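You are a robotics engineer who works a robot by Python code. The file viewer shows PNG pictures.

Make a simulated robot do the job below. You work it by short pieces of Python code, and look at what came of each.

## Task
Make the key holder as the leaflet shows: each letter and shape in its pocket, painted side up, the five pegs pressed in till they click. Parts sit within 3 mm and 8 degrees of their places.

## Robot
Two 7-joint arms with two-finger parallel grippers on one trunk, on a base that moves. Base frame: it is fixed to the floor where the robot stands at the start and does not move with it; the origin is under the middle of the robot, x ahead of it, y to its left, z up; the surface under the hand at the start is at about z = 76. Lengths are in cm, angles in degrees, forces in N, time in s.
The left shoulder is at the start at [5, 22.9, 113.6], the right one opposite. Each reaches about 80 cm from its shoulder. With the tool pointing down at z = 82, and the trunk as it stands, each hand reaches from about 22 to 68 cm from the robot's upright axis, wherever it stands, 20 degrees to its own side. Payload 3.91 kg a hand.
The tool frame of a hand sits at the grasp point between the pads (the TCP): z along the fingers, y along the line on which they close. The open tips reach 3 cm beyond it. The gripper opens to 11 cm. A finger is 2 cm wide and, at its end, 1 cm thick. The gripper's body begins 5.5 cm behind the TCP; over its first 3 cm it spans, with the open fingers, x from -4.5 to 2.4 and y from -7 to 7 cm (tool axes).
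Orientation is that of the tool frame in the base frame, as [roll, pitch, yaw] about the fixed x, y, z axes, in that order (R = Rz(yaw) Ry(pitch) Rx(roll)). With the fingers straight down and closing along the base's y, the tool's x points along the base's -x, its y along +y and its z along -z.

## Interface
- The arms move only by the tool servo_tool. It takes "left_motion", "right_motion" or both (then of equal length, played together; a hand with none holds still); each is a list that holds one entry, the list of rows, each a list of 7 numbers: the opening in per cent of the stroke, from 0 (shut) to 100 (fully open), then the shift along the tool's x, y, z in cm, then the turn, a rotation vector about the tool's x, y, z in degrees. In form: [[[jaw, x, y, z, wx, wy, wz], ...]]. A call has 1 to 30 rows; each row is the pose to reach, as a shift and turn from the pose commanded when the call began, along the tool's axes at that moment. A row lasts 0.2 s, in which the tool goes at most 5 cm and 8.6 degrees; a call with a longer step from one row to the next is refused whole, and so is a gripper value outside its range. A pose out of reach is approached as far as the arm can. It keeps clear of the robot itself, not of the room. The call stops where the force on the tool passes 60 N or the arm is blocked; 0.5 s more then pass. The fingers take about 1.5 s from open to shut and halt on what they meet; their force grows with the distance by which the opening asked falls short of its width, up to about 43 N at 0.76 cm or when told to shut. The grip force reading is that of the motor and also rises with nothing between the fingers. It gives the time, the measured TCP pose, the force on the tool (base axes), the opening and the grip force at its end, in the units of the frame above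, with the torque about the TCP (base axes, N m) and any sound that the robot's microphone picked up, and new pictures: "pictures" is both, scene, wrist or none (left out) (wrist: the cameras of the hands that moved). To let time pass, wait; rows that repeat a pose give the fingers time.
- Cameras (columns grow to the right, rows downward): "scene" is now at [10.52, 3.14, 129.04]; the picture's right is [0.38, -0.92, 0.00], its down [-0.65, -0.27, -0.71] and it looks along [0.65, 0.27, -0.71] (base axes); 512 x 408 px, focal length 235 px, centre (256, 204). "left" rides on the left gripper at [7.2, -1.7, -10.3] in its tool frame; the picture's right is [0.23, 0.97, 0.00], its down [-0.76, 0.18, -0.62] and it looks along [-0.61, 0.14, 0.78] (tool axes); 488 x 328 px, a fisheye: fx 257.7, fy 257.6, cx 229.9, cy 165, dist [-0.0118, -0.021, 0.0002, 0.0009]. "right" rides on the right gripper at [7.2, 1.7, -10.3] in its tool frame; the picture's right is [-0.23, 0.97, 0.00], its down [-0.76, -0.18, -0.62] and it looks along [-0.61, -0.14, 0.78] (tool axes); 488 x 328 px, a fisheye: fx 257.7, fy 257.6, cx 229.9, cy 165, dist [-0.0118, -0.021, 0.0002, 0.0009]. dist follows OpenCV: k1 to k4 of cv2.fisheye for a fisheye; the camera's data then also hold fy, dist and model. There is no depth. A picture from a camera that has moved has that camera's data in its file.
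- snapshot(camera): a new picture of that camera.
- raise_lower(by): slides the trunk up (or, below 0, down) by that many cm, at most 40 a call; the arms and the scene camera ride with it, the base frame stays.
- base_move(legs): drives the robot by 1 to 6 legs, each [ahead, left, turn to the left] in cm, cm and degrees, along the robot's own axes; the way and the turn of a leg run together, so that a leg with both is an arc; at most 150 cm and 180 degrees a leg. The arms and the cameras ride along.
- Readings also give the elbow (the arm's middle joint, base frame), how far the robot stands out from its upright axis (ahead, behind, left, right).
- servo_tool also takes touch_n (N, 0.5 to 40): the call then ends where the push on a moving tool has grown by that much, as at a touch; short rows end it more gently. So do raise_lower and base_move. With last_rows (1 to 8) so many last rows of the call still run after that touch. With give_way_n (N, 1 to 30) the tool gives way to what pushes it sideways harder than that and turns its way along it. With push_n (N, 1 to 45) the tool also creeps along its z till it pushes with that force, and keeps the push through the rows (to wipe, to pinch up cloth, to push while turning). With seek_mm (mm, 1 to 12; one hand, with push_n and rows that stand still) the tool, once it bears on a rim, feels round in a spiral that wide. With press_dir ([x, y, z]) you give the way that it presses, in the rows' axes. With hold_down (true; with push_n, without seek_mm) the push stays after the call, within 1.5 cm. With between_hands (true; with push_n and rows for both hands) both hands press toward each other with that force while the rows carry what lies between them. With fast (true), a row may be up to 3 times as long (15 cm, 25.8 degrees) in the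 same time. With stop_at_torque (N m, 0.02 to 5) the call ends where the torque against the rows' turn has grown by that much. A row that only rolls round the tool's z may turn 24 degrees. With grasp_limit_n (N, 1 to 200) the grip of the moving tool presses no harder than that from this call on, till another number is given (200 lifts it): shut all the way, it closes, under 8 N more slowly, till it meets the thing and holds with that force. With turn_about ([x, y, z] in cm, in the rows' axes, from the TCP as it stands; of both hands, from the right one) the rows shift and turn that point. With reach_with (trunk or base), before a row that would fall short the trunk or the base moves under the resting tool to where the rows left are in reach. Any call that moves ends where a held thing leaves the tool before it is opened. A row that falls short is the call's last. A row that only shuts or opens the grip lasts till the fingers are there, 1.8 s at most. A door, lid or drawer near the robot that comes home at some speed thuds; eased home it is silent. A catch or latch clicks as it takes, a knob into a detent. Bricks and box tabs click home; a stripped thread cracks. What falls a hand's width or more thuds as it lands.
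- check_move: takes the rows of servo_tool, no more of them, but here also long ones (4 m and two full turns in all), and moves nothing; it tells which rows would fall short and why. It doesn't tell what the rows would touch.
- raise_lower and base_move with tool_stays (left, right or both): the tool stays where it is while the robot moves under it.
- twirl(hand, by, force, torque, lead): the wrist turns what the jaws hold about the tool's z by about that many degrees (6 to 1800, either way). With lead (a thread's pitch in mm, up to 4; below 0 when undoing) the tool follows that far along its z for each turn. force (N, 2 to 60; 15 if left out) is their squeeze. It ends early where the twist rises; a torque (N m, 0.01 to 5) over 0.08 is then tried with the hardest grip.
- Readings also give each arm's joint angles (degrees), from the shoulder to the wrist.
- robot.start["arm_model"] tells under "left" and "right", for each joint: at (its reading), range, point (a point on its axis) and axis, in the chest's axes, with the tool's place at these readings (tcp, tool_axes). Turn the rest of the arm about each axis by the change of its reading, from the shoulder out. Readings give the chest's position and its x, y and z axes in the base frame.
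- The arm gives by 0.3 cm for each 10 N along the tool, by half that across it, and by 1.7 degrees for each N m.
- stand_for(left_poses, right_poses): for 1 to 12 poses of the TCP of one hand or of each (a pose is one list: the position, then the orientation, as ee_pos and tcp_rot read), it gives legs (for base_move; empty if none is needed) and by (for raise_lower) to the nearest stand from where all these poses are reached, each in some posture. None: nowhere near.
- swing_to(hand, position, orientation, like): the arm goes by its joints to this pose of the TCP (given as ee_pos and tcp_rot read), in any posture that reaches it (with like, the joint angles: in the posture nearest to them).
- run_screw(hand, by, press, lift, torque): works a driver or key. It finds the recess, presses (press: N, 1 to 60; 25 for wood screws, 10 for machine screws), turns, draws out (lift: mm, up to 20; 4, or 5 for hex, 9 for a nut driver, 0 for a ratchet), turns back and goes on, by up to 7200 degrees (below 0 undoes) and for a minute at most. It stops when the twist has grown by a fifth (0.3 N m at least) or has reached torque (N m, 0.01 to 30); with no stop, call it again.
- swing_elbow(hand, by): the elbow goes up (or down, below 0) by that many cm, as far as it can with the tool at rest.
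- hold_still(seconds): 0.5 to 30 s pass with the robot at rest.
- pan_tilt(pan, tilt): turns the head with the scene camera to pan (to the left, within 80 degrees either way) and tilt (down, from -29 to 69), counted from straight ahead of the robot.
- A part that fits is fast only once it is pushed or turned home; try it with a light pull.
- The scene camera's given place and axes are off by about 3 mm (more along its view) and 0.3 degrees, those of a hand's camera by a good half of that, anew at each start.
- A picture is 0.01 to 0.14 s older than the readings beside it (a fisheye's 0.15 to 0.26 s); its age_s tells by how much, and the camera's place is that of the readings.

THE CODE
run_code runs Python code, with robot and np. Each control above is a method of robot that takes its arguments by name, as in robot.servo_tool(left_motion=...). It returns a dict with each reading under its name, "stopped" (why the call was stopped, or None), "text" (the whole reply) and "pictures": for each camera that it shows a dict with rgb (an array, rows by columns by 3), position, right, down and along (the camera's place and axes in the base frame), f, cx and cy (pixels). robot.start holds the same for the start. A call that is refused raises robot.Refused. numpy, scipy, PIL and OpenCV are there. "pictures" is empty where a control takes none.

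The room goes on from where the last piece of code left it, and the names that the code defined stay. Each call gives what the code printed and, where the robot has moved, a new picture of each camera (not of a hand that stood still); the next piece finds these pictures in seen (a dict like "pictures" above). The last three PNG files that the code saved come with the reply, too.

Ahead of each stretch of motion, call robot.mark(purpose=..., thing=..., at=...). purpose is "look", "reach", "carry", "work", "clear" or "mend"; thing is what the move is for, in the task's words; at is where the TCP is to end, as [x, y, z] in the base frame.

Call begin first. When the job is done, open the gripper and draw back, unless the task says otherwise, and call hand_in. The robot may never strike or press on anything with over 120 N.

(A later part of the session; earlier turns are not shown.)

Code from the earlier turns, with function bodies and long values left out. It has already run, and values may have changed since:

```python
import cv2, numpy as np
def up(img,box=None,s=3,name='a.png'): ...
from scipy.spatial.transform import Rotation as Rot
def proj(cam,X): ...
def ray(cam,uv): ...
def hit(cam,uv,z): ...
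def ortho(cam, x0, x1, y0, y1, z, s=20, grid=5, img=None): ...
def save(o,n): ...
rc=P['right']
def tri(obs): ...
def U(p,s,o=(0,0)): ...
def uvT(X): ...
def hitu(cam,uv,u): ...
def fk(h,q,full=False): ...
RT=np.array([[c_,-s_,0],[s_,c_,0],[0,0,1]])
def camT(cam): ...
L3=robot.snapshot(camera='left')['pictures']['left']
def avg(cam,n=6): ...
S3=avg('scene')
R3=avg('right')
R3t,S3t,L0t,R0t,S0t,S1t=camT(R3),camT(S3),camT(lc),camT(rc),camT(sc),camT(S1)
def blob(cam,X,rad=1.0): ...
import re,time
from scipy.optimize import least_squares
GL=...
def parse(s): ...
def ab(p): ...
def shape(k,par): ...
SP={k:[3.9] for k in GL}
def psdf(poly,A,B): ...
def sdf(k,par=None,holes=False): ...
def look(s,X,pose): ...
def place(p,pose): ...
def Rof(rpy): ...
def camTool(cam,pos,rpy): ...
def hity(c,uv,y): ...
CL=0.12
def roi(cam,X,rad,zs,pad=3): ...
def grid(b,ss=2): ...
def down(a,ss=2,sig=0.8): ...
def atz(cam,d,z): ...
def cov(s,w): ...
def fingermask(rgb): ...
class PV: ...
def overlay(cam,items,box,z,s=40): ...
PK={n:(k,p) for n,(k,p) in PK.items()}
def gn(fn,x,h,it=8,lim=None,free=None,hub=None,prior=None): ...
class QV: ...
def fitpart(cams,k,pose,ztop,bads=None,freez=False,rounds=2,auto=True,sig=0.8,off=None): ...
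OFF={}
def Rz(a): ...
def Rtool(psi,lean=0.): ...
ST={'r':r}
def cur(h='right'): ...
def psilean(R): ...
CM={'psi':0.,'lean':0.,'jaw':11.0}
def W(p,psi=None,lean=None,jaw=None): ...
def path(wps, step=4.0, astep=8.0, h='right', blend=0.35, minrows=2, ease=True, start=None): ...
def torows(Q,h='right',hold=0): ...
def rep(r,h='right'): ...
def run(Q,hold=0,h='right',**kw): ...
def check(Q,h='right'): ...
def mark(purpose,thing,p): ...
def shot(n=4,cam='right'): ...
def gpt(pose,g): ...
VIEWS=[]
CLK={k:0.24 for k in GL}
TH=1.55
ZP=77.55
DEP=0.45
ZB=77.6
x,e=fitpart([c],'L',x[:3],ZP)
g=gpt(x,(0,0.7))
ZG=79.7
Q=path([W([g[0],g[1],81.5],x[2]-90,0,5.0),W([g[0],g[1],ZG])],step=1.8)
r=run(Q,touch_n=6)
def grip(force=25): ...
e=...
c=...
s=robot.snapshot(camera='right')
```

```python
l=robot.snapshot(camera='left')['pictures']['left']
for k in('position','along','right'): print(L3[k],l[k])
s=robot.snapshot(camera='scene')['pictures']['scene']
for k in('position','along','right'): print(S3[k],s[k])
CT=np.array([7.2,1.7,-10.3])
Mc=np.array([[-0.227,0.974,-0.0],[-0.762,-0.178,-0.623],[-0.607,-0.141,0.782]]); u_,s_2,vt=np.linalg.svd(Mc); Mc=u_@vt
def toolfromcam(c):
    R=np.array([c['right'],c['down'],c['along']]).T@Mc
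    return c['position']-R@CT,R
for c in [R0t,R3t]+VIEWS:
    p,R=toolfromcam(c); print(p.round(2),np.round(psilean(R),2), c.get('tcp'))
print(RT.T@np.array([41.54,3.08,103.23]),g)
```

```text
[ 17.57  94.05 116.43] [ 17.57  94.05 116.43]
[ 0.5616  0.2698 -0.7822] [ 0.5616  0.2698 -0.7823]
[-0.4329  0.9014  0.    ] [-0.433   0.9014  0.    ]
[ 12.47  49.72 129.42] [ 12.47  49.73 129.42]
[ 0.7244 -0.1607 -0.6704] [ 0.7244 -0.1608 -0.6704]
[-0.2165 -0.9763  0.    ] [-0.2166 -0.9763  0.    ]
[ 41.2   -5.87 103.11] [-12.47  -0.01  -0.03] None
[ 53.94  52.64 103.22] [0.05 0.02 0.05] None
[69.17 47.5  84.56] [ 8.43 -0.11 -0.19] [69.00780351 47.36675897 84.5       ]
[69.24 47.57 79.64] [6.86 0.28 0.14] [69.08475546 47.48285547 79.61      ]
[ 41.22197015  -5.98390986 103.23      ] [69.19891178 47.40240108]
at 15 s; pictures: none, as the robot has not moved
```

```python
CT=np.array([7.2,1.74,-10.28])
def tcam(d=(0,0,0)):
    c=dict(rc); c['position']=CT+np.array(d); c['right'],c['down'],c['along']=Mc; return c
obs=[(11.01,-1,1,U((412,388),3)),(11.01,-1,-1,U((443,455),3)),(11.01,1,1,U((117,158),8,(305,70))),(11.01,1,-1,U((133,388),8,(305,70))),(11.01,-1,1,U((614,148),8,(60,110))),(11.01,-1,-1,U((708,335),8,(60,110))),
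(5.59,-1,1,U((517,358),3)),(5.59,-1,-1,U((546,433),3)),(5.59,1,1,U((837,290),3)),(3.66,-1,1,U((375,445),6,(130,40))),(3.66,1,1,U((765,358),6,(130,40))),(3.66,-1,-1,U((420,630),6,(130,40)))]
f=least_squares(lambda y:np.concatenate([proj(tcam(y[:3]),[sx*y[3],sy*(w/2+y[4]),3.])-uv for w,sy,sx,uv in obs]),[0,0,0,1,0]); print(f.x.round(3),f.fun.round(1))
DC=f.x[:3].copy(); FW=f.x[3]
def geomask(jaw,dil=2):
    c=tcam(DC); m=np.zeros((328,488),np.uint8)
    for s in(-1,1):
        for z0,z1,t in((1.0,3.,1.05),(-5.5,1.15,1.75)):
            pts=np.array([[x,s*(jaw/2+y),z] for x in(-FW,FW) for y in(0,t) for z in np.linspace(z0,z1,4)])
            cv2.fillConvexPoly(m,(cv2.convexHull(proj(c,pts).astype(np.float32))*16).astype(np.int32),1,8,4)
    cv2.fillPoly(m,[np.array([(40,262),(62,212),(160,203),(280,184),(400,163),(435,215),(487,300),(487,327),(20,327)],np.int32)],1)
    m|=(R3['rgb'].max(2)<6).astype(np.uint8)
    return cv2.dilate(m,cv2.getStructuringElement(cv2.MORPH_ELLIPSE,(2*dil+1,2*dil+1)))>0 if dil else m>0
def fingermask(rgb): return np.zeros(rgb.shape[:2],np.uint8)
c=VIEWS[1]; m=geomask(3.66,0); o=c['rgb'].copy(); o[m^(cv2.erode(m.astype(np.uint8),np.ones((3,3)))>0)]=(255,0,0); up(o,None,3,'a.png')
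x2,e=fitpart([c],'L',x[:3],ZP,[geomask(3.66)]); print(x2,e)
save(overlay(c,[('L',x2[:3],x2[3],.075,(0,255,0)),('L',x2[:3],x2[3]-TH,.075,(255,0,0))],(64,76,40,55),ZP,70),'b.png')
```

```text
[ 0.129  0.115 -0.462  0.994  0.311] [-1.  -0.9  0.4  1.   0.7  0.2  0.4  0.3 -0.3  0.1 -0.3  0.9  2.2 -0.7  2.8  0.3 -3.   0.5 -3.1  1.   2.3  0.5 -1.  -3.2]
[69.6962875  47.54224716 97.82141269 77.55      ] 13.087518180018142
at 15 s; pictures: a.png, b.png
```

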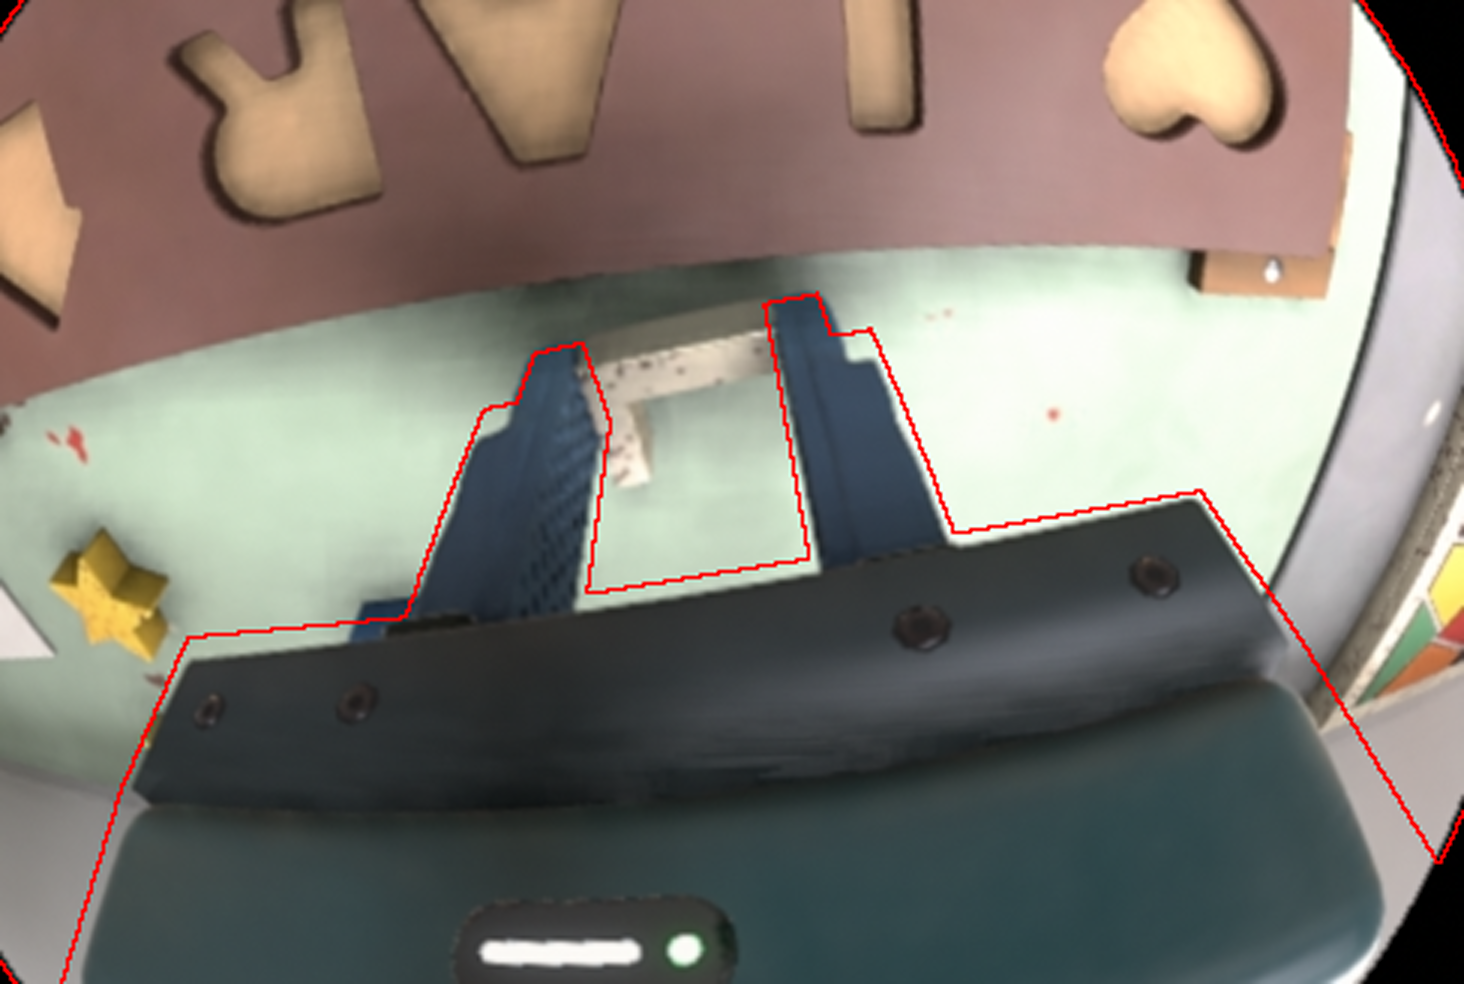

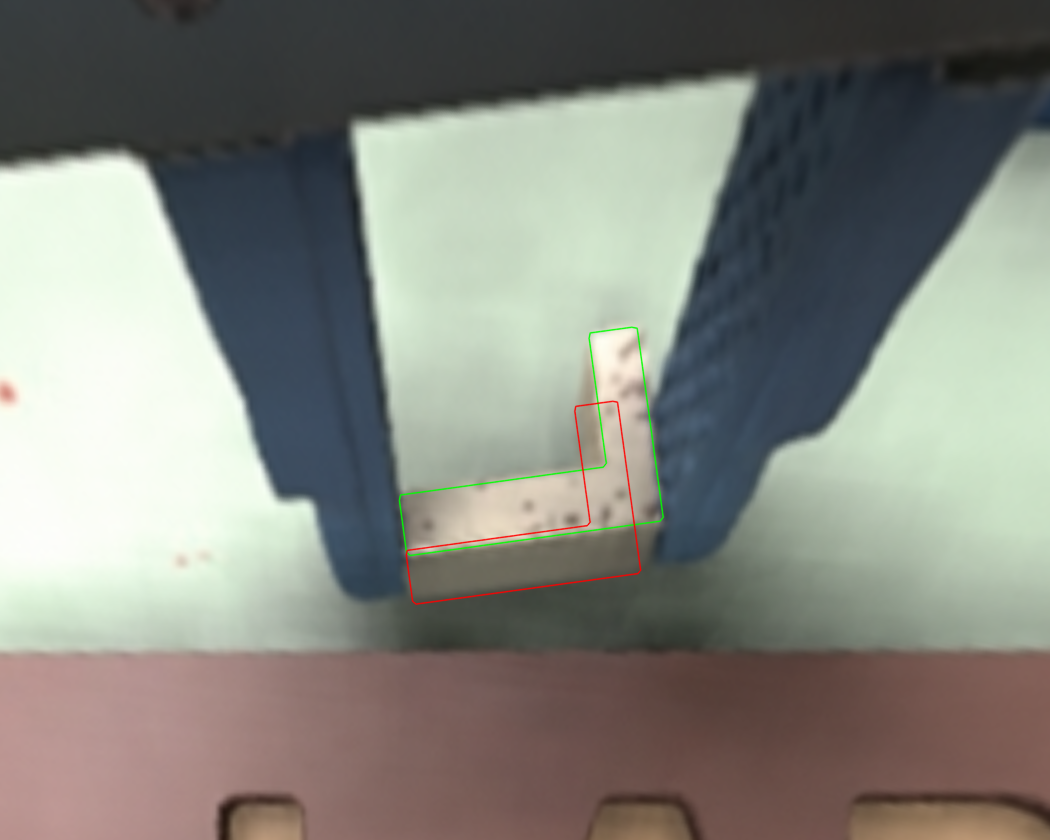

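```python
DC=np.array([0.0,0.1,-0.1]); FW=1.0
def geomask(jaw,dil=2):
    c=tcam(DC); m=np.zeros((328,488),np.uint8)
    for s in(-1,1):
        for z0,z1,t in((0.5,3.,1.3),(-5.5,0.7,2.0)):
            pts=np.array([[x,s*(jaw/2+y),z] for x in(-FW,FW) for y in(0.08,t) for z in np.linspace(z0,z1,4)])
            cv2.fillConvexPoly(m,(cv2.convexHull(proj(c,pts).astype(np.float32))*16).astype(np.int32),1,8,4)
    cv2.fillPoly(m,[np.array([(40,262),(62,218),(160,208),(280,188),(400,165),(432,215),(487,300),(487,327),(20,327)],np.int32)],1)
    m|=(R3['rgb'].max(2)<6).astype(np.uint8)
    return cv2.dilate(m,cv2.getStructuringElement(cv2.MORPH_ELLIPSE,(2*dil+1,2*dil+1)))>0 if dil else m>0
def cur(h='right'):
    return toolfromcam(camT(robot.snapshot(camera='right')['pictures']['right']))
for c in VIEWS+[R3t]: c['tcp'],c['R']=toolfromcam(c)
R3t['jaw']=11.01
for c in VIEWS+[R3t]: c['bad']=geomask(c['jaw'],3); c['filled']=[]
def partmask(cam,k,pose,ztop,grow=0.25,th=None):
    th=TH if th is None else th
    b=roi(cam,pose,3.6,[ztop,ztop-th]); m=np.zeros(cam['rgb'].shape[:2],bool)
    if b[2]-b[0]<2 or b[3]-b[1]<2: return m
    d=ray(cam,grid(b,1))
    m[b[1]:b[3],b[0]:b[2]]=np.min([look(sdf(k),atz(cam,d,z),pose) for z in np.linspace(ztop,ztop-th,10)],0)<OFF.get(k,0)+grow
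    return m
def pviews(c,names=None):
    out=[]
    for n,(k,p) in PK.items():
        if n in c['filled'] or (names and n not in names): continue
        if np.linalg.norm(p[:2]-c['position'][:2])>(60 if c['position'][2]>105 else 20): continue
        if (np.r_[p[:2],ZB]-c['position'])@c['along']<=0: continue
        global CL
        CL=CLK[k]; v=PV(c,k,p+c.get('dx',0),c['bad'],band=0.4)
        if v.ok: v.n=n; out.append(v)
    return out
def refine_board(views,names=None,show=True):
    # alternate: per-view shift, per-pocket place
    for rnd in range(2):
        allv=[(c,pviews(c)) for c in views]
        for c,vs in allv:
            if not vs: continue
            c0=np.mean([PK[v.n][1][:2] for v in vs],0)
            def pose(n,y): 
                d=PK[n][1][:2]-c0; return np.r_[PK[n][1][:2]+y[:2]+np.radians(y[2])*np.array([-d[1],d[0]])+y[3]*d,PK[n][1][2]+y[2]]
            y,r=gn(lambda y:np.concatenate([v.res(pose(v.n,y),cl=CLK[v.k]) for v in vs]),np.zeros(4),[.02,.02,.15,.003],it=4,free=[0,1,2,3] if len(vs)>2 else [0,1])
            c['corr']={v.n:pose(v.n,y)-PK[v.n][1] for v in vs}
            if show and rnd: print('view',c['position'].round(1),len(vs),y.round(3),r.std().round(1))
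        for n,(k,p) in PK.items():
            vs=[(c,v) for c,vv in allv for v in vv if v.n==n]
            if not vs or (names and n not in names): continue
            y,r=gn(lambda y:np.concatenate([v.res(np.r_[y,p[2]]+c['corr'][n],cl=CLK[k]) for c,v in vs]),p[:2],[.02,.02],it=4)
            if show and rnd: print(n,len(vs),y.round(2),end='; ')
            p[:2]=y
    print()
for n,v in dict(L1=50.22,A1=45.8,R1=40.95).items(): PK[n][1][:2]=(62.66,v)
for n in('D','C','E','L2','A2','R2'): PK[n][1][1]+=0.08
t0=time.time(); refine_board([R3t]+VIEWS); print(time.time()-t0)
class Held:
    def __init__(s,k,x,c): s.k=k; s.set(x,c)
    def set(s,x,c): s.Rh=c['R'].T@Rz(x[2]); s.ph=c['R'].T@(np.array([x[0],x[1],x[3]])-c['tcp'])
    def pose(s,p,R):
        q=p+R@s.ph; M=R@s.Rh; return np.array([q[0],q[1],np.degrees(np.arctan2(M[1,0],M[0,0])),q[2]])
    def tool(s,x,near):
        R=Rz(x[2])@s.Rh.T; ps,le,ro=psilean(R); ps+=360*np.round((near-ps)/360)
        return np.array([x[0],x[1],x[3]])-Rtool(ps,le)@s.ph,ps,le
HD=Held('L',x2,VIEWS[1]); print(HD.ph)
def carry(name,thing,near,lift=4.5,gap=0.5,via=(),go=True,back=0.):
    p0,R0=cur(); pk=PK[name][1]
    p,ps,le=HD.tool(np.r_[pk,ZB+gap+TH],near); print('target',p.round(2),round(ps,1),round(le,1))
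    Q=path([W(p0+[-back,0,lift])]+list(via)+[W(p+[0,0,2.6],ps,le),W(p)],step=3.5)
    if go:
        mark('carry',thing,p); run(Q,hold=1)
    return Q
Q=carry('L1','letter L',-90,go=False); check(Q); print(len(Q))
```

```text
view [ 46.7  54.3 113.5] 20 [ 0.009 -0.037 -0.002  0.002] 7.6
view [61.8 48.1 94.9] 6 [ 0.053  0.021  0.123 -0.   ] 8.2
view [61.8 48.4 89.9] 5 [-0.064  0.047  0.042 -0.005] 9.1
H1 3 [62.66 57.36]; L1 3 [62.64 50.25]; A1 3 [62.66 45.77]; R1 3 [62.65 40.95]; Ho 3 [62.68 33.34]; H2 1 [62.72 27.84]; D 1 [56.44 57.75]; O 1 [56.47 52.91]; C 1 [56.46 47.97]; E 1 [56.5  43.41]; L2 1 [56.52 36.8 ]; A2 2 [56.46 32.33]; R2 1 [56.48 27.52]; S1 1 [49.65 57.88]; S2 1 [49.68 27.3 ]; P1 1 [49.47 52.63]; P2 1 [49.51 47.63]; P3 1 [49.53 42.61]; P4 1 [49.52 37.58]; P5 1 [49.55 32.56]; 
19.663363933563232
[-0.44023273 -0.03415145  2.11269413]
target [62.68 50.7  81.76] -91.0 0.3
check: every row is in reach
15
at 15 s; pictures: scene
```

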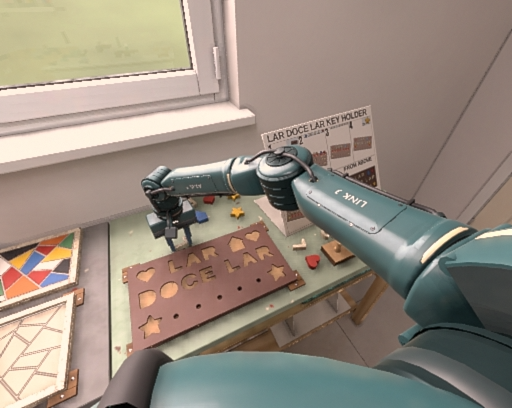

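```python
FILLED=[]
def shot(n=4):
    c=camT(avg('right',n)); c['tcp'],c['R']=toolfromcam(c); c['jaw']=ST['r']['right_grip_width']; c['filled']=list(FILLED)
    c['bad']=geomask(c['jaw'],3); return c
def fitboard(c,free=(0,1,2)):
    vs=pviews(c); c0=np.mean([PK[v.n][1][:2] for v in vs],0)
    def pose(n,y):
        d=PK[n][1][:2]-c0; return np.r_[PK[n][1][:2]+y[:2]+np.radians(y[2])*np.array([-d[1],d[0]])+y[3]*d,PK[n][1][2]+y[2]]
    y,r=gn(lambda y:np.concatenate([v.res(pose(v.n,y),cl=CLK[v.k]) for v in vs]),np.zeros(4),[.02,.02,.15,.003],it=6,free=free)
    print('board',[v.n for v in vs],y.round(3),r.std().round(1)); return lambda n:pose(n,y)
def inspect(name,free=(0,1,2,3)):
    c=shot(); k=HD.k; x0=HD.pose(c['tcp'],c['R'])
    x,e=fitpart([c],k,x0[:3],x0[3],[geomask(c['jaw'],1)])
    c['bad']=c['bad']|partmask(c,k,x[:3],x[3],0.35)
    for n in FILLED: c['bad']|=partmask(c,PK[n][0],PK[n][1],ZB-DEP+TH,0.45) if PK[n][0]!='hole' else False
    bp=fitboard(c,free); pk=bp(name); VIEWS.append(c)
    d=pk-x[:3]; d[2]=(d[2]+180)%360-180
    print('expected',x0.round(2),'seen',x.round(2),round(e,1),'pocket',pk.round(2),'to go',d.round(2))
    it=[(k,x[:3],x[3],OFF[k],(0,255,0)),(k,x[:3],x[3]-TH,OFF[k],(255,0,0))]+[(kk,bp(n),ZB,CLK[kk],(0,255,255)) for n,(kk,p) in PK.items() if n not in FILLED and np.linalg.norm(p[:2]-pk[:2])<12]
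    box=(pk[0]-6,pk[0]+6,pk[1]-6,pk[1]+6)
    save(np.hstack([overlay(c,it,box,ZB,60),overlay(c,[],box,ZB,60)]),'a.png')
    return c,x,pk,x0
carry('L1','letter L',-90)
c,x,pk,x0=inspect('L1')
```

```text
target [62.68 50.7  81.76] -91.0 0.3
tcp [62.59 50.8  81.79] psi,lean,roll [-90.9   0.4   0.2] jaw 3.66 grip 24.9 F [-0.7 -0.4  0.1] q [89.1, 2.8, -114.5, 67.5, -81.0, 67.5, -26.1] elbow [ 48.2  26.9 112.2] chest z 113.49 stopped None t 18.0
  > right joints allow a turn about the tool's z of: [200.0, -140.0]
board ['H1', 'L1', 'A1', 'D', 'O', 'C', 'S1', 'P1', 'P2'] [-0.06   0.307 -0.718  0.002] 11.1
expected [62.54 50.35  0.1  79.68] seen [62.51 50.34 -0.16 79.68] 14.4 pocket [62.57 50.47 -0.72] to go [ 0.05  0.13 -0.56]
at 18 s; pictures: scene, right, a.png
```

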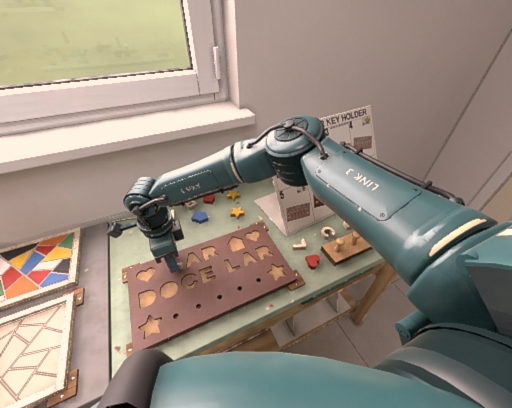

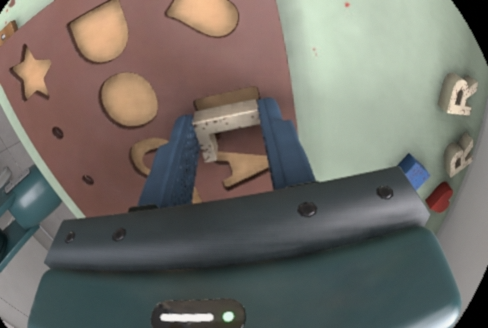

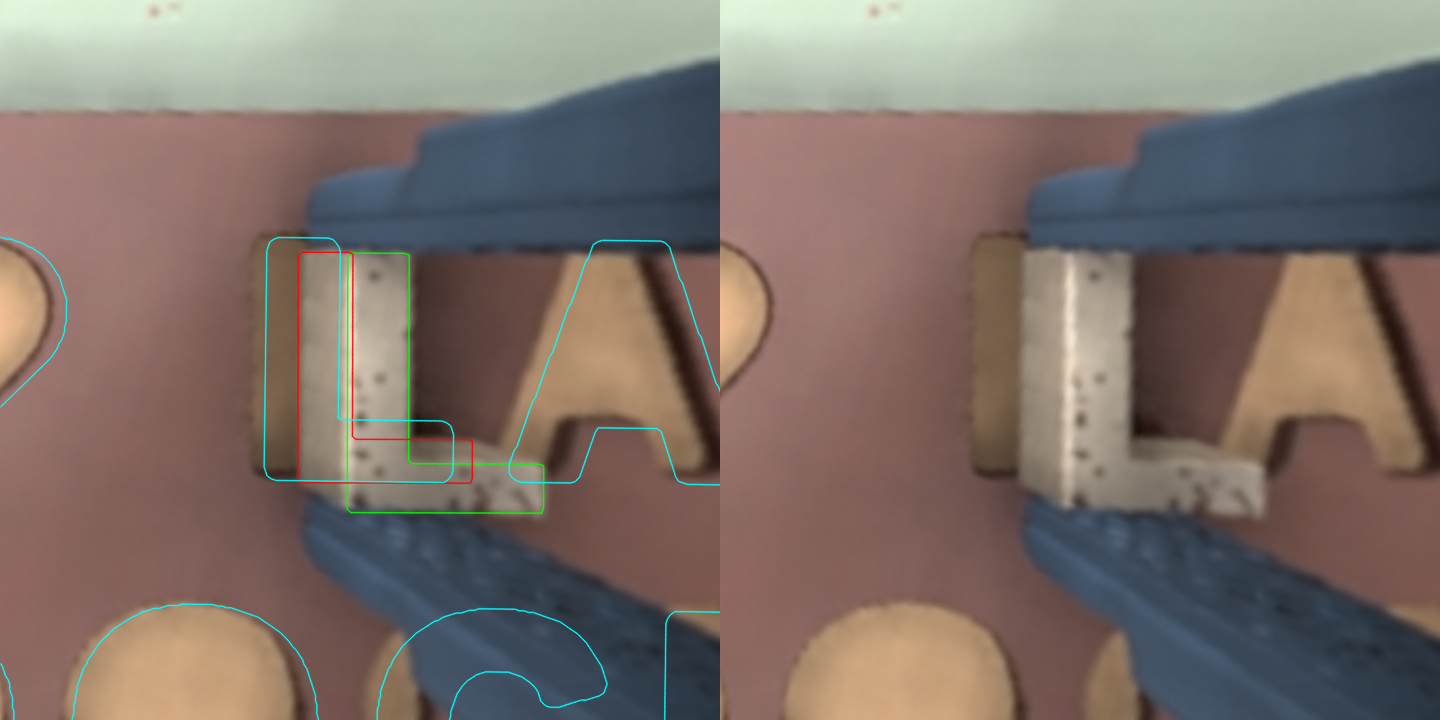

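```python
CAL=np.zeros(6)
def calib(c,y=None):
    y=CAL if y is None else y
    R=c['R']@Rot.from_rotvec(y[3:6],degrees=True).as_matrix()
    return dict(position=c['tcp']+c['R']@(CT+y[:3]),right=R@Mc[0],down=R@Mc[1],along=R@Mc[2])
def observe(c,dx=(0,0,0),verbose=False):
    obs={}; c['dx']=np.array(dx,float)
    for v in pviews(c):
        global CL
        k,p=PK[v.n]; y=p[:2]+c['dx'][:2]; CL=CLK[k]
        for it in range(2):
            y,r=gn(lambda y:v.res(np.r_[y,p[2]],cl=CLK[k]),y,[.03,.03],it=6)
            v2=PV(c,k,np.r_[y,p[2]],c['bad'],band=0.4)
            if not v2.ok: break
            v2.n=v.n; v=v2
        fn=lambda y:v.res(np.r_[y,p[2]],cl=CLK[k])
        J=np.stack([(fn(y+.02*e)-fn(y-.02*e))/.04 for e in np.eye(2)],1); H=J.T@J/max(r.var(),20)/25
        Hc=np.linalg.inv(np.linalg.inv(H+1e-6*np.eye(2))+0.02**2*np.eye(2))
        obs[v.n]=(proj(c,np.r_[y,ZB]),np.linalg.cholesky(Hc).T)
        if verbose: print(v.n,(y-p[:2]).round(2),np.sqrt(np.diag(np.linalg.inv(Hc))).round(2),r.std().round(1))
    c['dx']=0; c['obs']=obs
R0t['tcp'],R0t['R']=toolfromcam(R0t); R0t['jaw']=11.01; R0t['bad']=geomask(11.01,3); R0t['filled']=[]
observe(VIEWS[2],(0,0.5,0),True)
for c in VIEWS[:2]+[R3t]: observe(c)
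observe(R0t,(0,0.2,0),True)
def bundle(views,apply=True,fixz=False):
    global CAL,ZB
    names=list(PK); P0=np.array([PK[n][1][:2] for n in names])
    def fn(y):
        out=[y[:3]/0.2,y[3:6]/0.2,(y[7:]-P0.ravel())/0.6]; Pn=y[7:].reshape(-1,2)
        for c in views:
            cc=dict(c); cc.update(calib(c,y[:6]))
            for n,(uv,Wm) in c['obs'].items(): out.append(Wm@(hit(cc,uv,y[6])[:2]-Pn[names.index(n)]))
        return np.concatenate(out)
    f=least_squares(fn,np.r_[CAL,ZB,P0.ravel()],loss='soft_l1',f_scale=1.5); y=f.x
    sd=np.sqrt(np.diag(np.linalg.inv(f.jac.T@f.jac)))
    print('cal',y[:7].round(3),'sd',sd[:7].round(3),'rms',f.fun[6+P0.size:].std().round(2))
    if apply:
        CAL=y[:6].copy(); ZB=y[6]
        for n,p in zip(names,y[7:].reshape(-1,2)): PK[n][1][:2]=p
        for c in views: c.update(calib(c))
        print({n:PK[n][1][:2].round(2).tolist() for n in names})
    return y
y=bundle(VIEWS+[R3t,R0t],apply=False)
```

```text
H1 [0.01 0.47] [0.02 0.02] 8.9
L1 [0.03 0.52] [0.02 0.03] 4.3
A1 [-0.02  0.49] [0.02 0.02] 6.5
D [0.05 0.43] [0.02 0.02] 7.9
O [-0.   0.5] [0.02 0.02] 5.1
C [0.02 0.48] [0.02 0.03] 4.0
E [0.01 0.45] [  0.1  995.42] 1.6
S1 [-0.02  0.38] [0.02 0.02] 12.4
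P1 [-0.03  0.47] [0.02 0.02] 5.4
P2 [-0.06  0.46] [0.03 0.03] 6.4
A1 [-0.1   0.07] [0.06 0.08] 7.2
R1 [-0.08  0.04] [0.04 0.04] 8.1
Ho [-0.11  0.12] [0.03 0.03] 8.4
H2 [-0.15  0.1 ] [0.03 0.04] 7.8
E [-0.1   0.12] [0.05 0.07] 8.6
L2 [-0.21  0.05] [0.04 0.04] 10.6
A2 [-0.04  0.04] [0.03 0.03] 8.1
R2 [-0.12  0.08] [0.03 0.03] 9.6
S2 [-0.06  0.18] [0.04 0.04] 15.4
cal [-0.316  0.156  0.075 -0.14   0.175  0.027 77.54 ] sd [0.015 0.014 0.209 0.024 0.033 0.018 0.209] rms 1.25
at 18 s; pictures: none, as the robot has not moved
```

```python
ALLV=lambda:VIEWS+[R3t,R0t]
y=bundle(ALLV())
for c in ALLV(): observe(c)
y=bundle(ALLV())
def shot(n=4):
    c=camT(avg('right',n)); c['tcp'],c['R']=toolfromcam(c); c.update(calib(c)); c['jaw']=ST['r']['right_grip_width']; c['filled']=list(FILLED)
    c['bad']=geomask(c['jaw'],3); return c
vs=[QV(cc,'L',[69.6,47.65,97],77.5,geomask(cc['jaw'],1),band=.5) for cc in (VIEWS[0],R3t)]
y,r=gn(lambda y:np.concatenate([v.res(y[:3],y[3],th=y[4],off=y[5]) for v in vs]),[69.6,47.65,97,77.5,1.55,0.08],[.025,.025,.8,.05,.05,.02],it=12); print(y.round(2),r.std())
v=QV(VIEWS[1],'L',[69.4,47.65,97.8],77.45,geomask(3.66,1),band=.5)
y,r=gn(lambda y:v.res(y[:3],y[3],th=y[4],off=y[5]),[69.4,47.65,97.8,77.45,1.55,0.08],[.025,.025,.8,.05,.05,.02],it=12,free=[0,1,2,4,5]); print(y.round(2),r.std())
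c=VIEWS[2]; vs=pviews(c)
y,r=gn(lambda y:np.concatenate([v.res(PK[v.n][1],dep=y[0],cl=CLK[v.k]+y[1]) for v in vs if v.k in GL]),[.45,0],[.03,.02]); print('depth, extra clearance',y.round(2))
up(VIEWS[0]['rgb'],(140,80,330,160),8,'b.png')
```

```text
cal [-0.316  0.156  0.075 -0.14   0.175  0.027 77.54 ] sd [0.015 0.014 0.209 0.024 0.033 0.018 0.209] rms 1.25
{'H1': [62.86, 57.57], 'L1': [62.85, 50.49], 'A1': [62.86, 46.02], 'R1': [62.87, 41.22], 'Ho': [62.89, 33.66], 'H2': [62.86, 28.12], 'D': [56.68, 57.93], 'O': [56.68, 53.14], 'C': [56.67, 48.2], 'E': [56.7, 43.64], 'L2': [56.69, 37.05], 'A2': [56.72, 32.59], 'R2': [56.65, 27.79], 'S1': [49.87, 58.01], 'S2': [49.88, 27.61], 'P1': [49.69, 52.85], 'P2': [49.71, 47.86], 'P3': [49.72, 42.83], 'P4': [49.71, 37.8], 'P5': [49.74, 32.79]}
cal [-0.319  0.152  0.073 -0.144  0.171  0.024 77.546] sd [0.015 0.014 0.208 0.024 0.034 0.018 0.208] rms 1.25
{'H1': [62.86, 57.57], 'L1': [62.86, 50.48], 'A1': [62.85, 46.02], 'R1': [62.87, 41.22], 'Ho': [62.9, 33.67], 'H2': [62.86, 28.12], 'D': [56.68, 57.93], 'O': [56.68, 53.14], 'C': [56.68, 48.19], 'E': [56.7, 43.64], 'L2': [56.7, 37.05], 'A2': [56.72, 32.59], 'R2': [56.65, 27.79], 'S1': [49.87, 58.01], 'S2': [49.89, 27.62], 'P1': [49.69, 52.85], 'P2': [49.71, 47.86], 'P3': [49.73, 42.83], 'P4': [49.72, 37.81], 'P5': [49.75, 32.8]}
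[68.69 47.75 98.63 79.51  1.93 -0.16] 14.546472412529404
[69.18 47.79 98.27 77.45  1.66 -0.04] 11.598763574443456
depth, extra clearance [ 0.44 -0.03]
at 18 s; pictures: b.png
```

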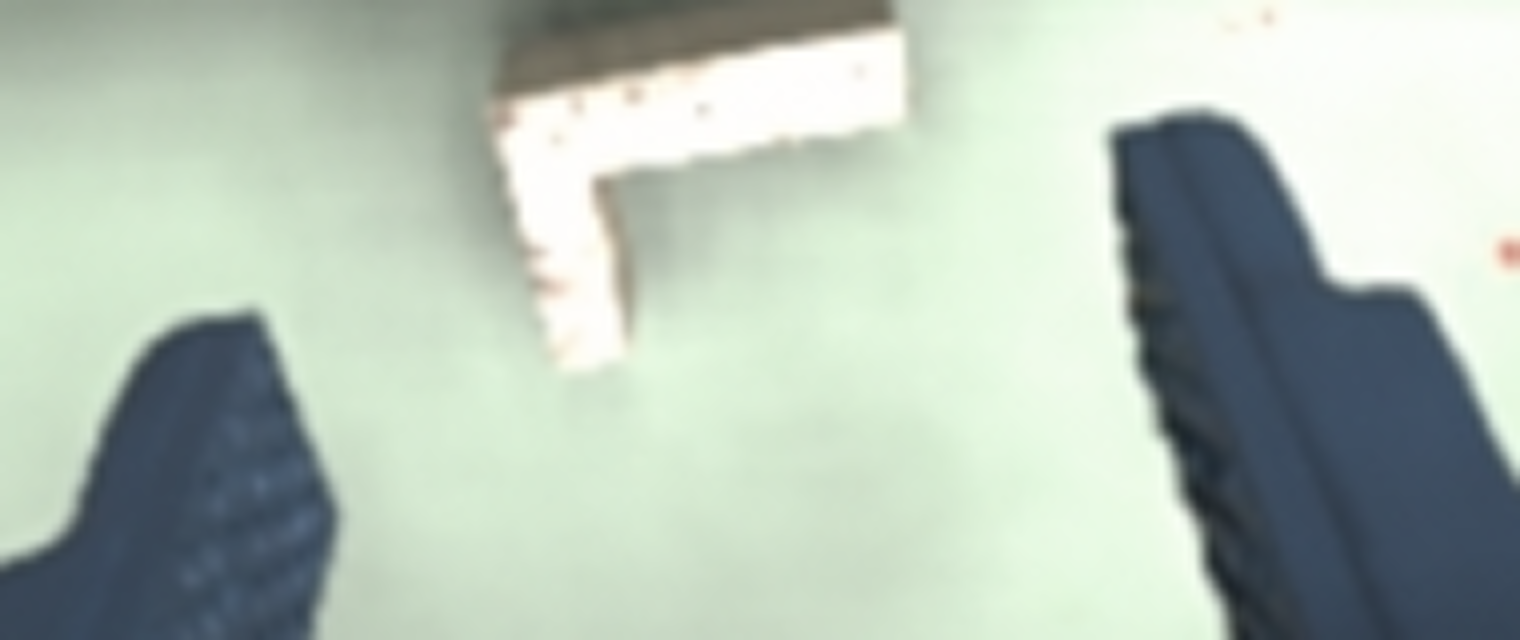

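```python
vs=[QV(cc,'L',[70.12,47.72,97],77.45,geomask(cc['jaw'],1),band=.5) for cc in (VIEWS[0],R3t)]
y,r=gn(lambda y:np.concatenate([v.res(y[:3],y[3],th=y[4],off=y[5]) for v in vs]),[70.12,47.72,97,77.45,1.55,0.08],[.025,.025,.8,.05,.05,.02],it=12); print(y.round(2),r.std())
v=QV(VIEWS[1],'L',[69.95,47.78,97.8],77.45,geomask(3.66,1),band=.5)
y,r=gn(lambda y:v.res(y[:3],y[3],th=y[4],off=y[5]),[69.95,47.78,97.8,77.45,1.55,0.08],[.025,.025,.8,.05,.05,.02],it=12,free=[0,1,2,4,5]); print(y.round(2),r.std())
def tcam2(dz=0):
    c=dict(rc); c.update(calib(dict(tcp=np.zeros(3),R=np.eye(3)))); c['position']=c['position']+[0,0,dz]; return c
o8=lambda p:U(p,8,(140,80))
for nm,ob in (('open',obs[:6]),('5.59',[(5.59,-1,1,o8((260,310))),(5.59,-1,-1,o8((338,512))),(5.59,1,1,o8((1112,130)))]),('held',obs[9:])):
    print(nm,[hit(tcam2(),uv,3.)[:2].round(2).tolist() for w,sy,sx,uv in ob])
```

```text
[70.23 47.69 96.96 77.22  1.5   0.08] 7.34805279193499
[69.95 47.77 97.86 77.45  1.34  0.07] 14.033649814370715
open [[0.78, -5.39], [-0.97, -5.42], [0.85, 5.69], [-1.05, 5.7], [0.85, -5.41], [-0.99, -5.37]]
5.59 [[0.88, -2.96], [-0.96, -2.98], [0.87, 3.3]]
held [[0.86, -1.72], [0.9, 2.07], [-1.3, -1.92]]
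at 18 s; pictures: none, as the robot has not moved
```

```python
old=VIEWS[2]
r=robot.hold_still(seconds=0.5); ST['r']=r; rep(r)
c=shot(); print(c['age_s'],old['age_s'],c['tcp'].round(3),old['tcp'].round(3))
c['bad']=old['bad']; observe(c,verbose=True)
d=np.abs(c['rgb'].astype(int)-old['rgb']).astype(np.uint8); up(np.clip(d.astype(int)*4,0,255).astype(np.uint8),None,2,'a.png')
```

```text
tcp [62.77 50.74 81.71] psi,lean,roll [-90.7   0.4   0.2] jaw 3.66 grip 24.7 F [0.8 0.5 0.3] q [89.2, 2.8, -114.5, 67.5, -80.9, 67.5, -26.2] elbow [ 48.2  26.9 112.2] chest z 113.48 stopped None t 18.5
0.185 0.177 [62.771 50.738 81.715] [62.593 50.801 81.791]
H1 [ 0.11 -0.09] [0.02 0.02] 8.8
L1 [ 0.12 -0.05] [0.03 0.03] 4.4
A1 [ 0.09 -0.06] [0.02 0.02] 7.3
D [ 0.13 -0.11] [0.02 0.02] 8.3
O [ 0.12 -0.07] [0.02 0.02] 5.2
C [ 0.14 -0.05] [0.02 0.03] 4.5
S1 [ 0.09 -0.11] [0.02 0.02] 12.2
P1 [ 0.1  -0.09] [0.03 0.02] 6.1
P2 [ 0.1  -0.08] [0.03 0.03] 5.0
at 19 s; pictures: scene, a.png
```

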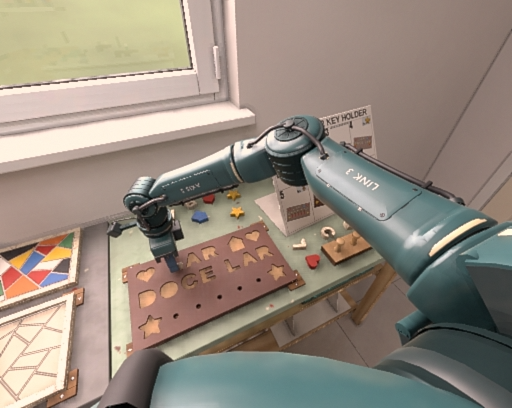

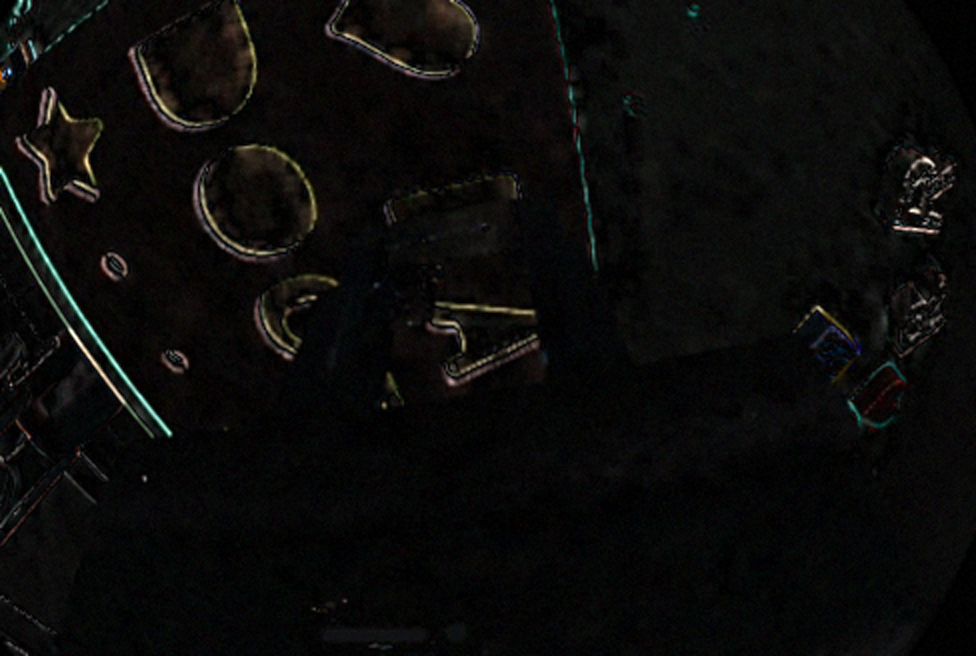

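```python
VIEWS[2]=c
def calib(c,y=None,e=None):
    y=CAL if y is None else y; e=c.get('e',np.zeros(6)) if e is None else e
    R=Rot.from_rotvec(e[3:],degrees=True).as_matrix()@c['R']@Rot.from_rotvec(y[3:6],degrees=True).as_matrix()
    return dict(position=c['tcp']+e[:3]+c['R']@(CT+y[:3]),right=R@Mc[0],down=R@Mc[1],along=R@Mc[2])
def bundle(views,apply=True):
    global CAL,ZB
    names=list(PK); P0=np.array([PK[n][1][:2] for n in names]); m=7+P0.size
    sg=np.array([.07,.07,.07,.1,.1,.1])
    def fn(y):
        Pn=y[7:m].reshape(-1,2); E=y[m:].reshape(-1,6)
        out=[y[:3]/0.2,y[3:6]/0.2,(y[7:m]-P0.ravel())/0.6,(E/sg).ravel()]
        for c,e in zip(views,E):
            if not c['obs']: continue
            cc=dict(c); cc.update(calib(c,y[:6],e)); ns=list(c['obs'])
            D=hit(cc,np.array([c['obs'][n][0] for n in ns]),y[6])[:,:2]-Pn[[names.index(n) for n in ns]]
            out.append(np.einsum('nij,nj->ni',np.array([c['obs'][n][1] for n in ns]),D).ravel())
        return np.concatenate(out)
    f=least_squares(fn,np.r_[CAL,ZB,P0.ravel(),np.concatenate([c.get('e',np.zeros(6)) for c in views])],loss='soft_l1',f_scale=1.5); y=f.x
    sd=np.sqrt(np.diag(np.linalg.inv(f.jac.T@f.jac)))
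    print('cal',y[:7].round(3),'sd',sd[:7].round(3),'rms',f.fun[6+P0.size+6*len(views):].std().round(2))
    if apply:
        CAL=y[:6].copy(); ZB=y[6]
        for n,p in zip(names,y[7:m].reshape(-1,2)): PK[n][1][:2]=p
        for c,e in zip(views,y[m:].reshape(-1,6)): c['e']=e; c.update(calib(c))
        print('e',[c['e'].round(2).tolist() for c in views[-6:]])
        print({n:PK[n][1][:2].round(2).tolist() for n in names})
bundle([R3t,R0t]+VIEWS)
def speck(c,X,rad=0.9):
    o=ortho(c,X[0]-rad,X[0]+rad,X[1]-rad,X[1]+rad,X[2],40,grid=0).astype(float); a=o[...,0]-o[...,1]; w=np.clip(a-np.median(a)-0.4*(a.max()-np.median(a)),0,None)
    r,cc=np.indices(a.shape); return proj(c,[X[0]+rad-((w*r).sum()/w.sum()+.5)/40,X[1]+rad-((w*cc).sum()/w.sum()+.5)/40,X[2]])
X=hit(VIEWS[1],U((1053,414),3),76.0); print(X)
for vs in ([R3t]+VIEWS,VIEWS[1:]):
    Xs,e=tri([(cc,speck(cc,X)) for cc in vs]); print('speck',Xs.round(2),e,'board',ZB)
# the L itself: on the table in R3 and in the hand on the table in view 1
for cams in ([R3t,VIEWS[0]],[R3t,VIEWS[1]],VIEWS[:2]):
    vs=[QV(cc,'L',[70.05,47.72,97],77.45,geomask(cc['jaw'],1),band=.5) for cc in cams]
    y,r=gn(lambda y:np.concatenate([v.res(y[:3],y[3],th=y[4],off=y[5]) for v in vs]),[70.05,47.72,97,77.45,1.55,0.08],[.025,.025,.8,.05,.05,.02],it=12); print(y.round(2),r.std())
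```

```text
cal [-0.217  0.027  0.003 -0.211  0.019  0.019 77.541] sd [0.067 0.061 0.2   0.091 0.106 0.103 0.208] rms 0.61
e [[-0.02, 0.02, -0.02, 0.02, 0.01, 0.03], [-0.0, -0.01, -0.02, -0.15, 0.01, 0.0], [-0.01, 0.01, -0.02, -0.02, 0.03, -0.05], [0.07, -0.0, 0.03, 0.06, -0.03, 0.03], [-0.01, -0.0, 0.04, 0.0, -0.12, -0.02]]
{'H1': [62.86, 57.54], 'L1': [62.85, 50.39], 'A1': [62.86, 45.91], 'R1': [62.87, 41.1], 'Ho': [62.9, 33.52], 'H2': [62.87, 28.02], 'D': [56.66, 57.91], 'O': [56.66, 53.1], 'C': [56.65, 48.13], 'E': [56.68, 43.58], 'L2': [56.68, 36.96], 'A2': [56.68, 32.49], 'R2': [56.64, 27.69], 'S1': [49.82, 57.99], 'S2': [49.87, 27.52], 'P1': [49.63, 52.81], 'P2': [49.65, 47.78], 'P3': [49.7, 42.77], 'P4': [49.7, 37.74], 'P5': [49.73, 32.73]}
[71.77031733 55.87519286 76.        ]
speck [71.85 55.95 75.85] [array([-0.1,  0.2]), array([ 0. , -0.1]), array([ 0. , -0.4]), array([ 0.1, -0.2])] board 77.541103328628
speck [71.83 55.94 75.89] [array([ 0. , -0.2]), array([0.2, 0.1])] board 77.541103328628
[70.13 47.59 96.94 77.36  1.54  0.08] 7.300841719708916
[69.97 47.66 97.67 77.57  1.35  0.08] 13.36395802744438
[70.25 47.56 97.38 77.08  1.43  0.09] 11.817833381113884
at 19 s; pictures: none, as the robot has not moved
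```

```python
ZP=ZB-0.16; TH=1.5
def fitpart(cams,k,pose,ztop,bads=None,freez=False,rounds=2,auto=False,sig=0.8,off=None,coarse=0.,cang=0.):
    x=np.r_[pose[:3],ztop]; off=OFF.get(k,0.) if off is None else off
    mk=lambda band:[v for v in [QV(c,k,x[:3],x[3],None if bads is None else bads[i],auto=False,sig=sig,band=band) for i,c in enumerate(cams)] if v.ok]
    if coarse:
        vs=mk(0.4+coarse)
        for v in vs: v.sig=1.6; v.G=v.G[:,:0]
        cost=lambda x:np.abs(np.concatenate([v.res(x[:3],x[3],off=off) for v in vs])).mean()
        g=np.arange(-coarse,coarse+1e-6,0.2); cand=[x+[a,b,0,0] for a in g for b in g]; x=min(cand,key=cost)
        if cang: x=min([x+[0,0,a,0] for a in np.arange(-cang,cang+1e-6,3)],key=cost)
    for _ in range(rounds):
        vs=mk(0.4)
        x,r=gn(lambda x:np.concatenate([v.res(x[:3],x[3],off=off) for v in vs]),x,[.025,.025,.8,.03],free=[0,1,2]+([3] if freez else []))
    return x,r.std()
x2,e=fitpart([VIEWS[1]],'L',[70.05,47.66,97.7],ZP,[geomask(3.66,1)]); print(x2,e)
HD=Held('L',x2,dict(tcp=VIEWS[1]['tcp']+VIEWS[1]['e'][:3],R=VIEWS[1]['R'])); print(HD.ph)
def fitboard(c,verbose=True):
    # shift the camera so that the pockets of the model match the picture
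    for it in range(2):
        observe(c); ns=list(c['obs']); sg=np.array([.1,.1,.1,.1,.1,.1])
        def fn(e):
            cc=dict(c); cc.update(calib(c,None,e)); D=hit(cc,np.array([c['obs'][n][0] for n in ns]),ZB)[:,:2]-np.array([PK[n][1][:2] for n in ns])
            return np.r_[e/sg,np.einsum('nij,nj->ni',np.array([c['obs'][n][1] for n in ns]),D).ravel()]
        f=least_squares(fn,c.get('e',np.zeros(6)),loss='soft_l1',f_scale=1.5); d=np.abs(f.x-c.get('e',0))[:3].max(); c['e']=f.x; c.update(calib(c))
        if d<0.12: break
    if verbose: print('board',ns,c['e'].round(2),'rms',f.fun[6:].std().round(2))
def true(c): return c['tcp']+c['e'][:3],Rot.from_rotvec(c['e'][3:],degrees=True).as_matrix()@c['R']
def filledmask(c):
    m=np.zeros((328,488),bool)
    for n in FILLED:
        k,p=PK[n]
        if (np.r_[p[:2],ZB]-c['position'])@c['along']<=1: continue
        m|=partmask(c,k,p,ZB-DEP+TH,0.5) if k!='hole' else partmask(c,'hole',p,ZB+4.6,1.2,4.6)
    return m
def inspect(name,keep=True):
    c=shot(); k=HD.k; x0=HD.pose(c['tcp'],c['R'])
    c['bad']=c['bad']|partmask(c,k,x0[:3],x0[3],0.45)|filledmask(c)
    fitboard(c); x0=HD.pose(*true(c))
    x,e=fitpart([c],k,x0[:3],x0[3],[geomask(c['jaw'],1)])
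    pk=PK[name][1]
    if keep: VIEWS.append(c)
    d=pk-x[:3]; d[2]=(d[2]+180)%360-180
    print('expected',x0.round(2),'seen',x.round(2),round(e,1),'pocket',pk.round(2),'to go',d.round(2),'gap',round(x[3]-TH-ZB,2))
    it=[(k,x[:3],x[3],OFF[k],(0,255,0)),(k,x[:3],x[3]-TH,OFF[k],(255,0,0))]+[(kk,p,ZB,CLK[kk],(0,255,255)) for n,(kk,p) in PK.items() if n not in FILLED and np.linalg.norm(p[:2]-pk[:2])<12]
    box=(pk[0]-6,pk[0]+6,pk[1]-6,pk[1]+6)
    save(np.hstack([overlay(c,it,box,ZB,60),overlay(c,[],box,ZB,60)]),'a.png')
    return c,x,d
c,x,d=inspect('L1',keep=False)
```

```text
[70.0807947  47.60406295 98.41470997 77.38110333] 14.812508350375113
[-0.76108917 -0.00581594  2.31238961]
board ['H1', 'L1', 'A1', 'D', 'O', 'C', 'S1', 'P1', 'P2'] [-0.01  0.    0.04  0.   -0.12 -0.01] rms 0.64
expected [62.74 49.97  0.84 79.45] seen [62.74 49.97 -0.3  79.45] 15.1 pocket [62.85 50.39  0.  ] to go [0.11 0.42 0.3 ] gap 0.41
at 19 s; pictures: a.png
```

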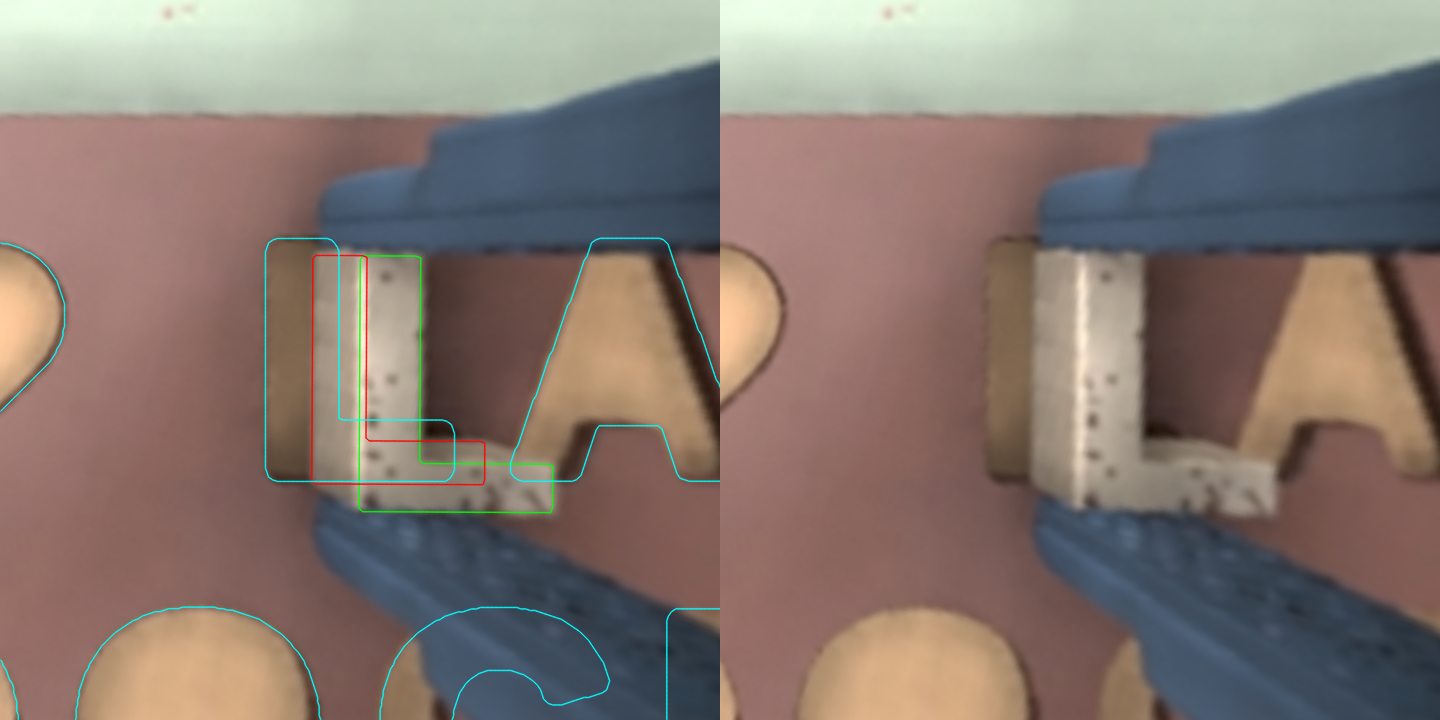

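```python
def insert(c,x,d,thing,extra=0.15,touch=4,dz=0.16,pre=None):
    p,R=true(c); gap=x[3]-TH-ZB; tot=gap+DEP+extra
    ctr=np.array([x[0],x[1],x[3]]); Rd=Rz(d[2]); lat=ctr+Rd@(p-ctr)-p+[d[0],d[1],0]
    rv=(R.T@np.array([0,0,d[2]])).tolist()
    z0=max(gap-0.25,0); zs=[z0*0.5,z0]+list(np.linspace(z0,tot,int(np.ceil((tot-z0)/dz))+1)[1:])
    rows=[[0]+(R.T@(lat-[0,0,z])).tolist()+rv for z in zs]; rows+=[rows[-1]]*2
    mark('carry',thing,p+lat-[0,0,gap+DEP])
    r=robot.servo_tool(right_motion=[rows],touch_n=touch,pictures='none'); ST['r']=r; CM['psi']+=d[2]; rep(r); print('mean F',r.get('right_mean force'),'torque',r['right_torque'])
    return r
def seated(name):
    c,x,d=inspect(name,keep=False); print('sunk',round(ZB-(x[3]-TH),2)); return c,x,d
insert(c,x,d,'letter L')
c,x,d=seated('L1')
```

```text
tcp [62.83 51.11 81.14] psi,lean,roll [-90.8   0.4   0.2] jaw 3.66 grip 24.9 F [-0.1 -0.2  0.2] q [88.2, 1.7, -114.6, 65.7, -81.1, 67.3, -26.7] elbow [ 48.5  27.3 111.7] chest z 113.48 stopped stopped in row 7 (right hand): the force on the tool changed by as much as was asked; the commanded pose now lies on the row's line, as far along as the tool got t 20.5
  > right joints allow a turn about the tool's z of: [200.0, -140.0]
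  > stopped in row 7 (right hand): the force on the tool changed by as much as was asked; the commanded pose now lies on the row's line, as far along as the tool got
mean F None torque [0.01, 0.01, 0.02]
board ['H1', 'A1', 'D', 'O', 'C', 'S1', 'P1', 'P2'] [ 0.09  0.07 -0.01  0.02 -0.1   0.06] rms 0.8
expected [62.91 50.41  0.87 78.82] seen [62.88 50.42  0.09 78.82] 13.6 pocket [62.85 50.39  0.  ] to go [-0.03 -0.02 -0.09] gap -0.22
sunk 0.22
at 20 s; pictures: scene, right, a.png
```

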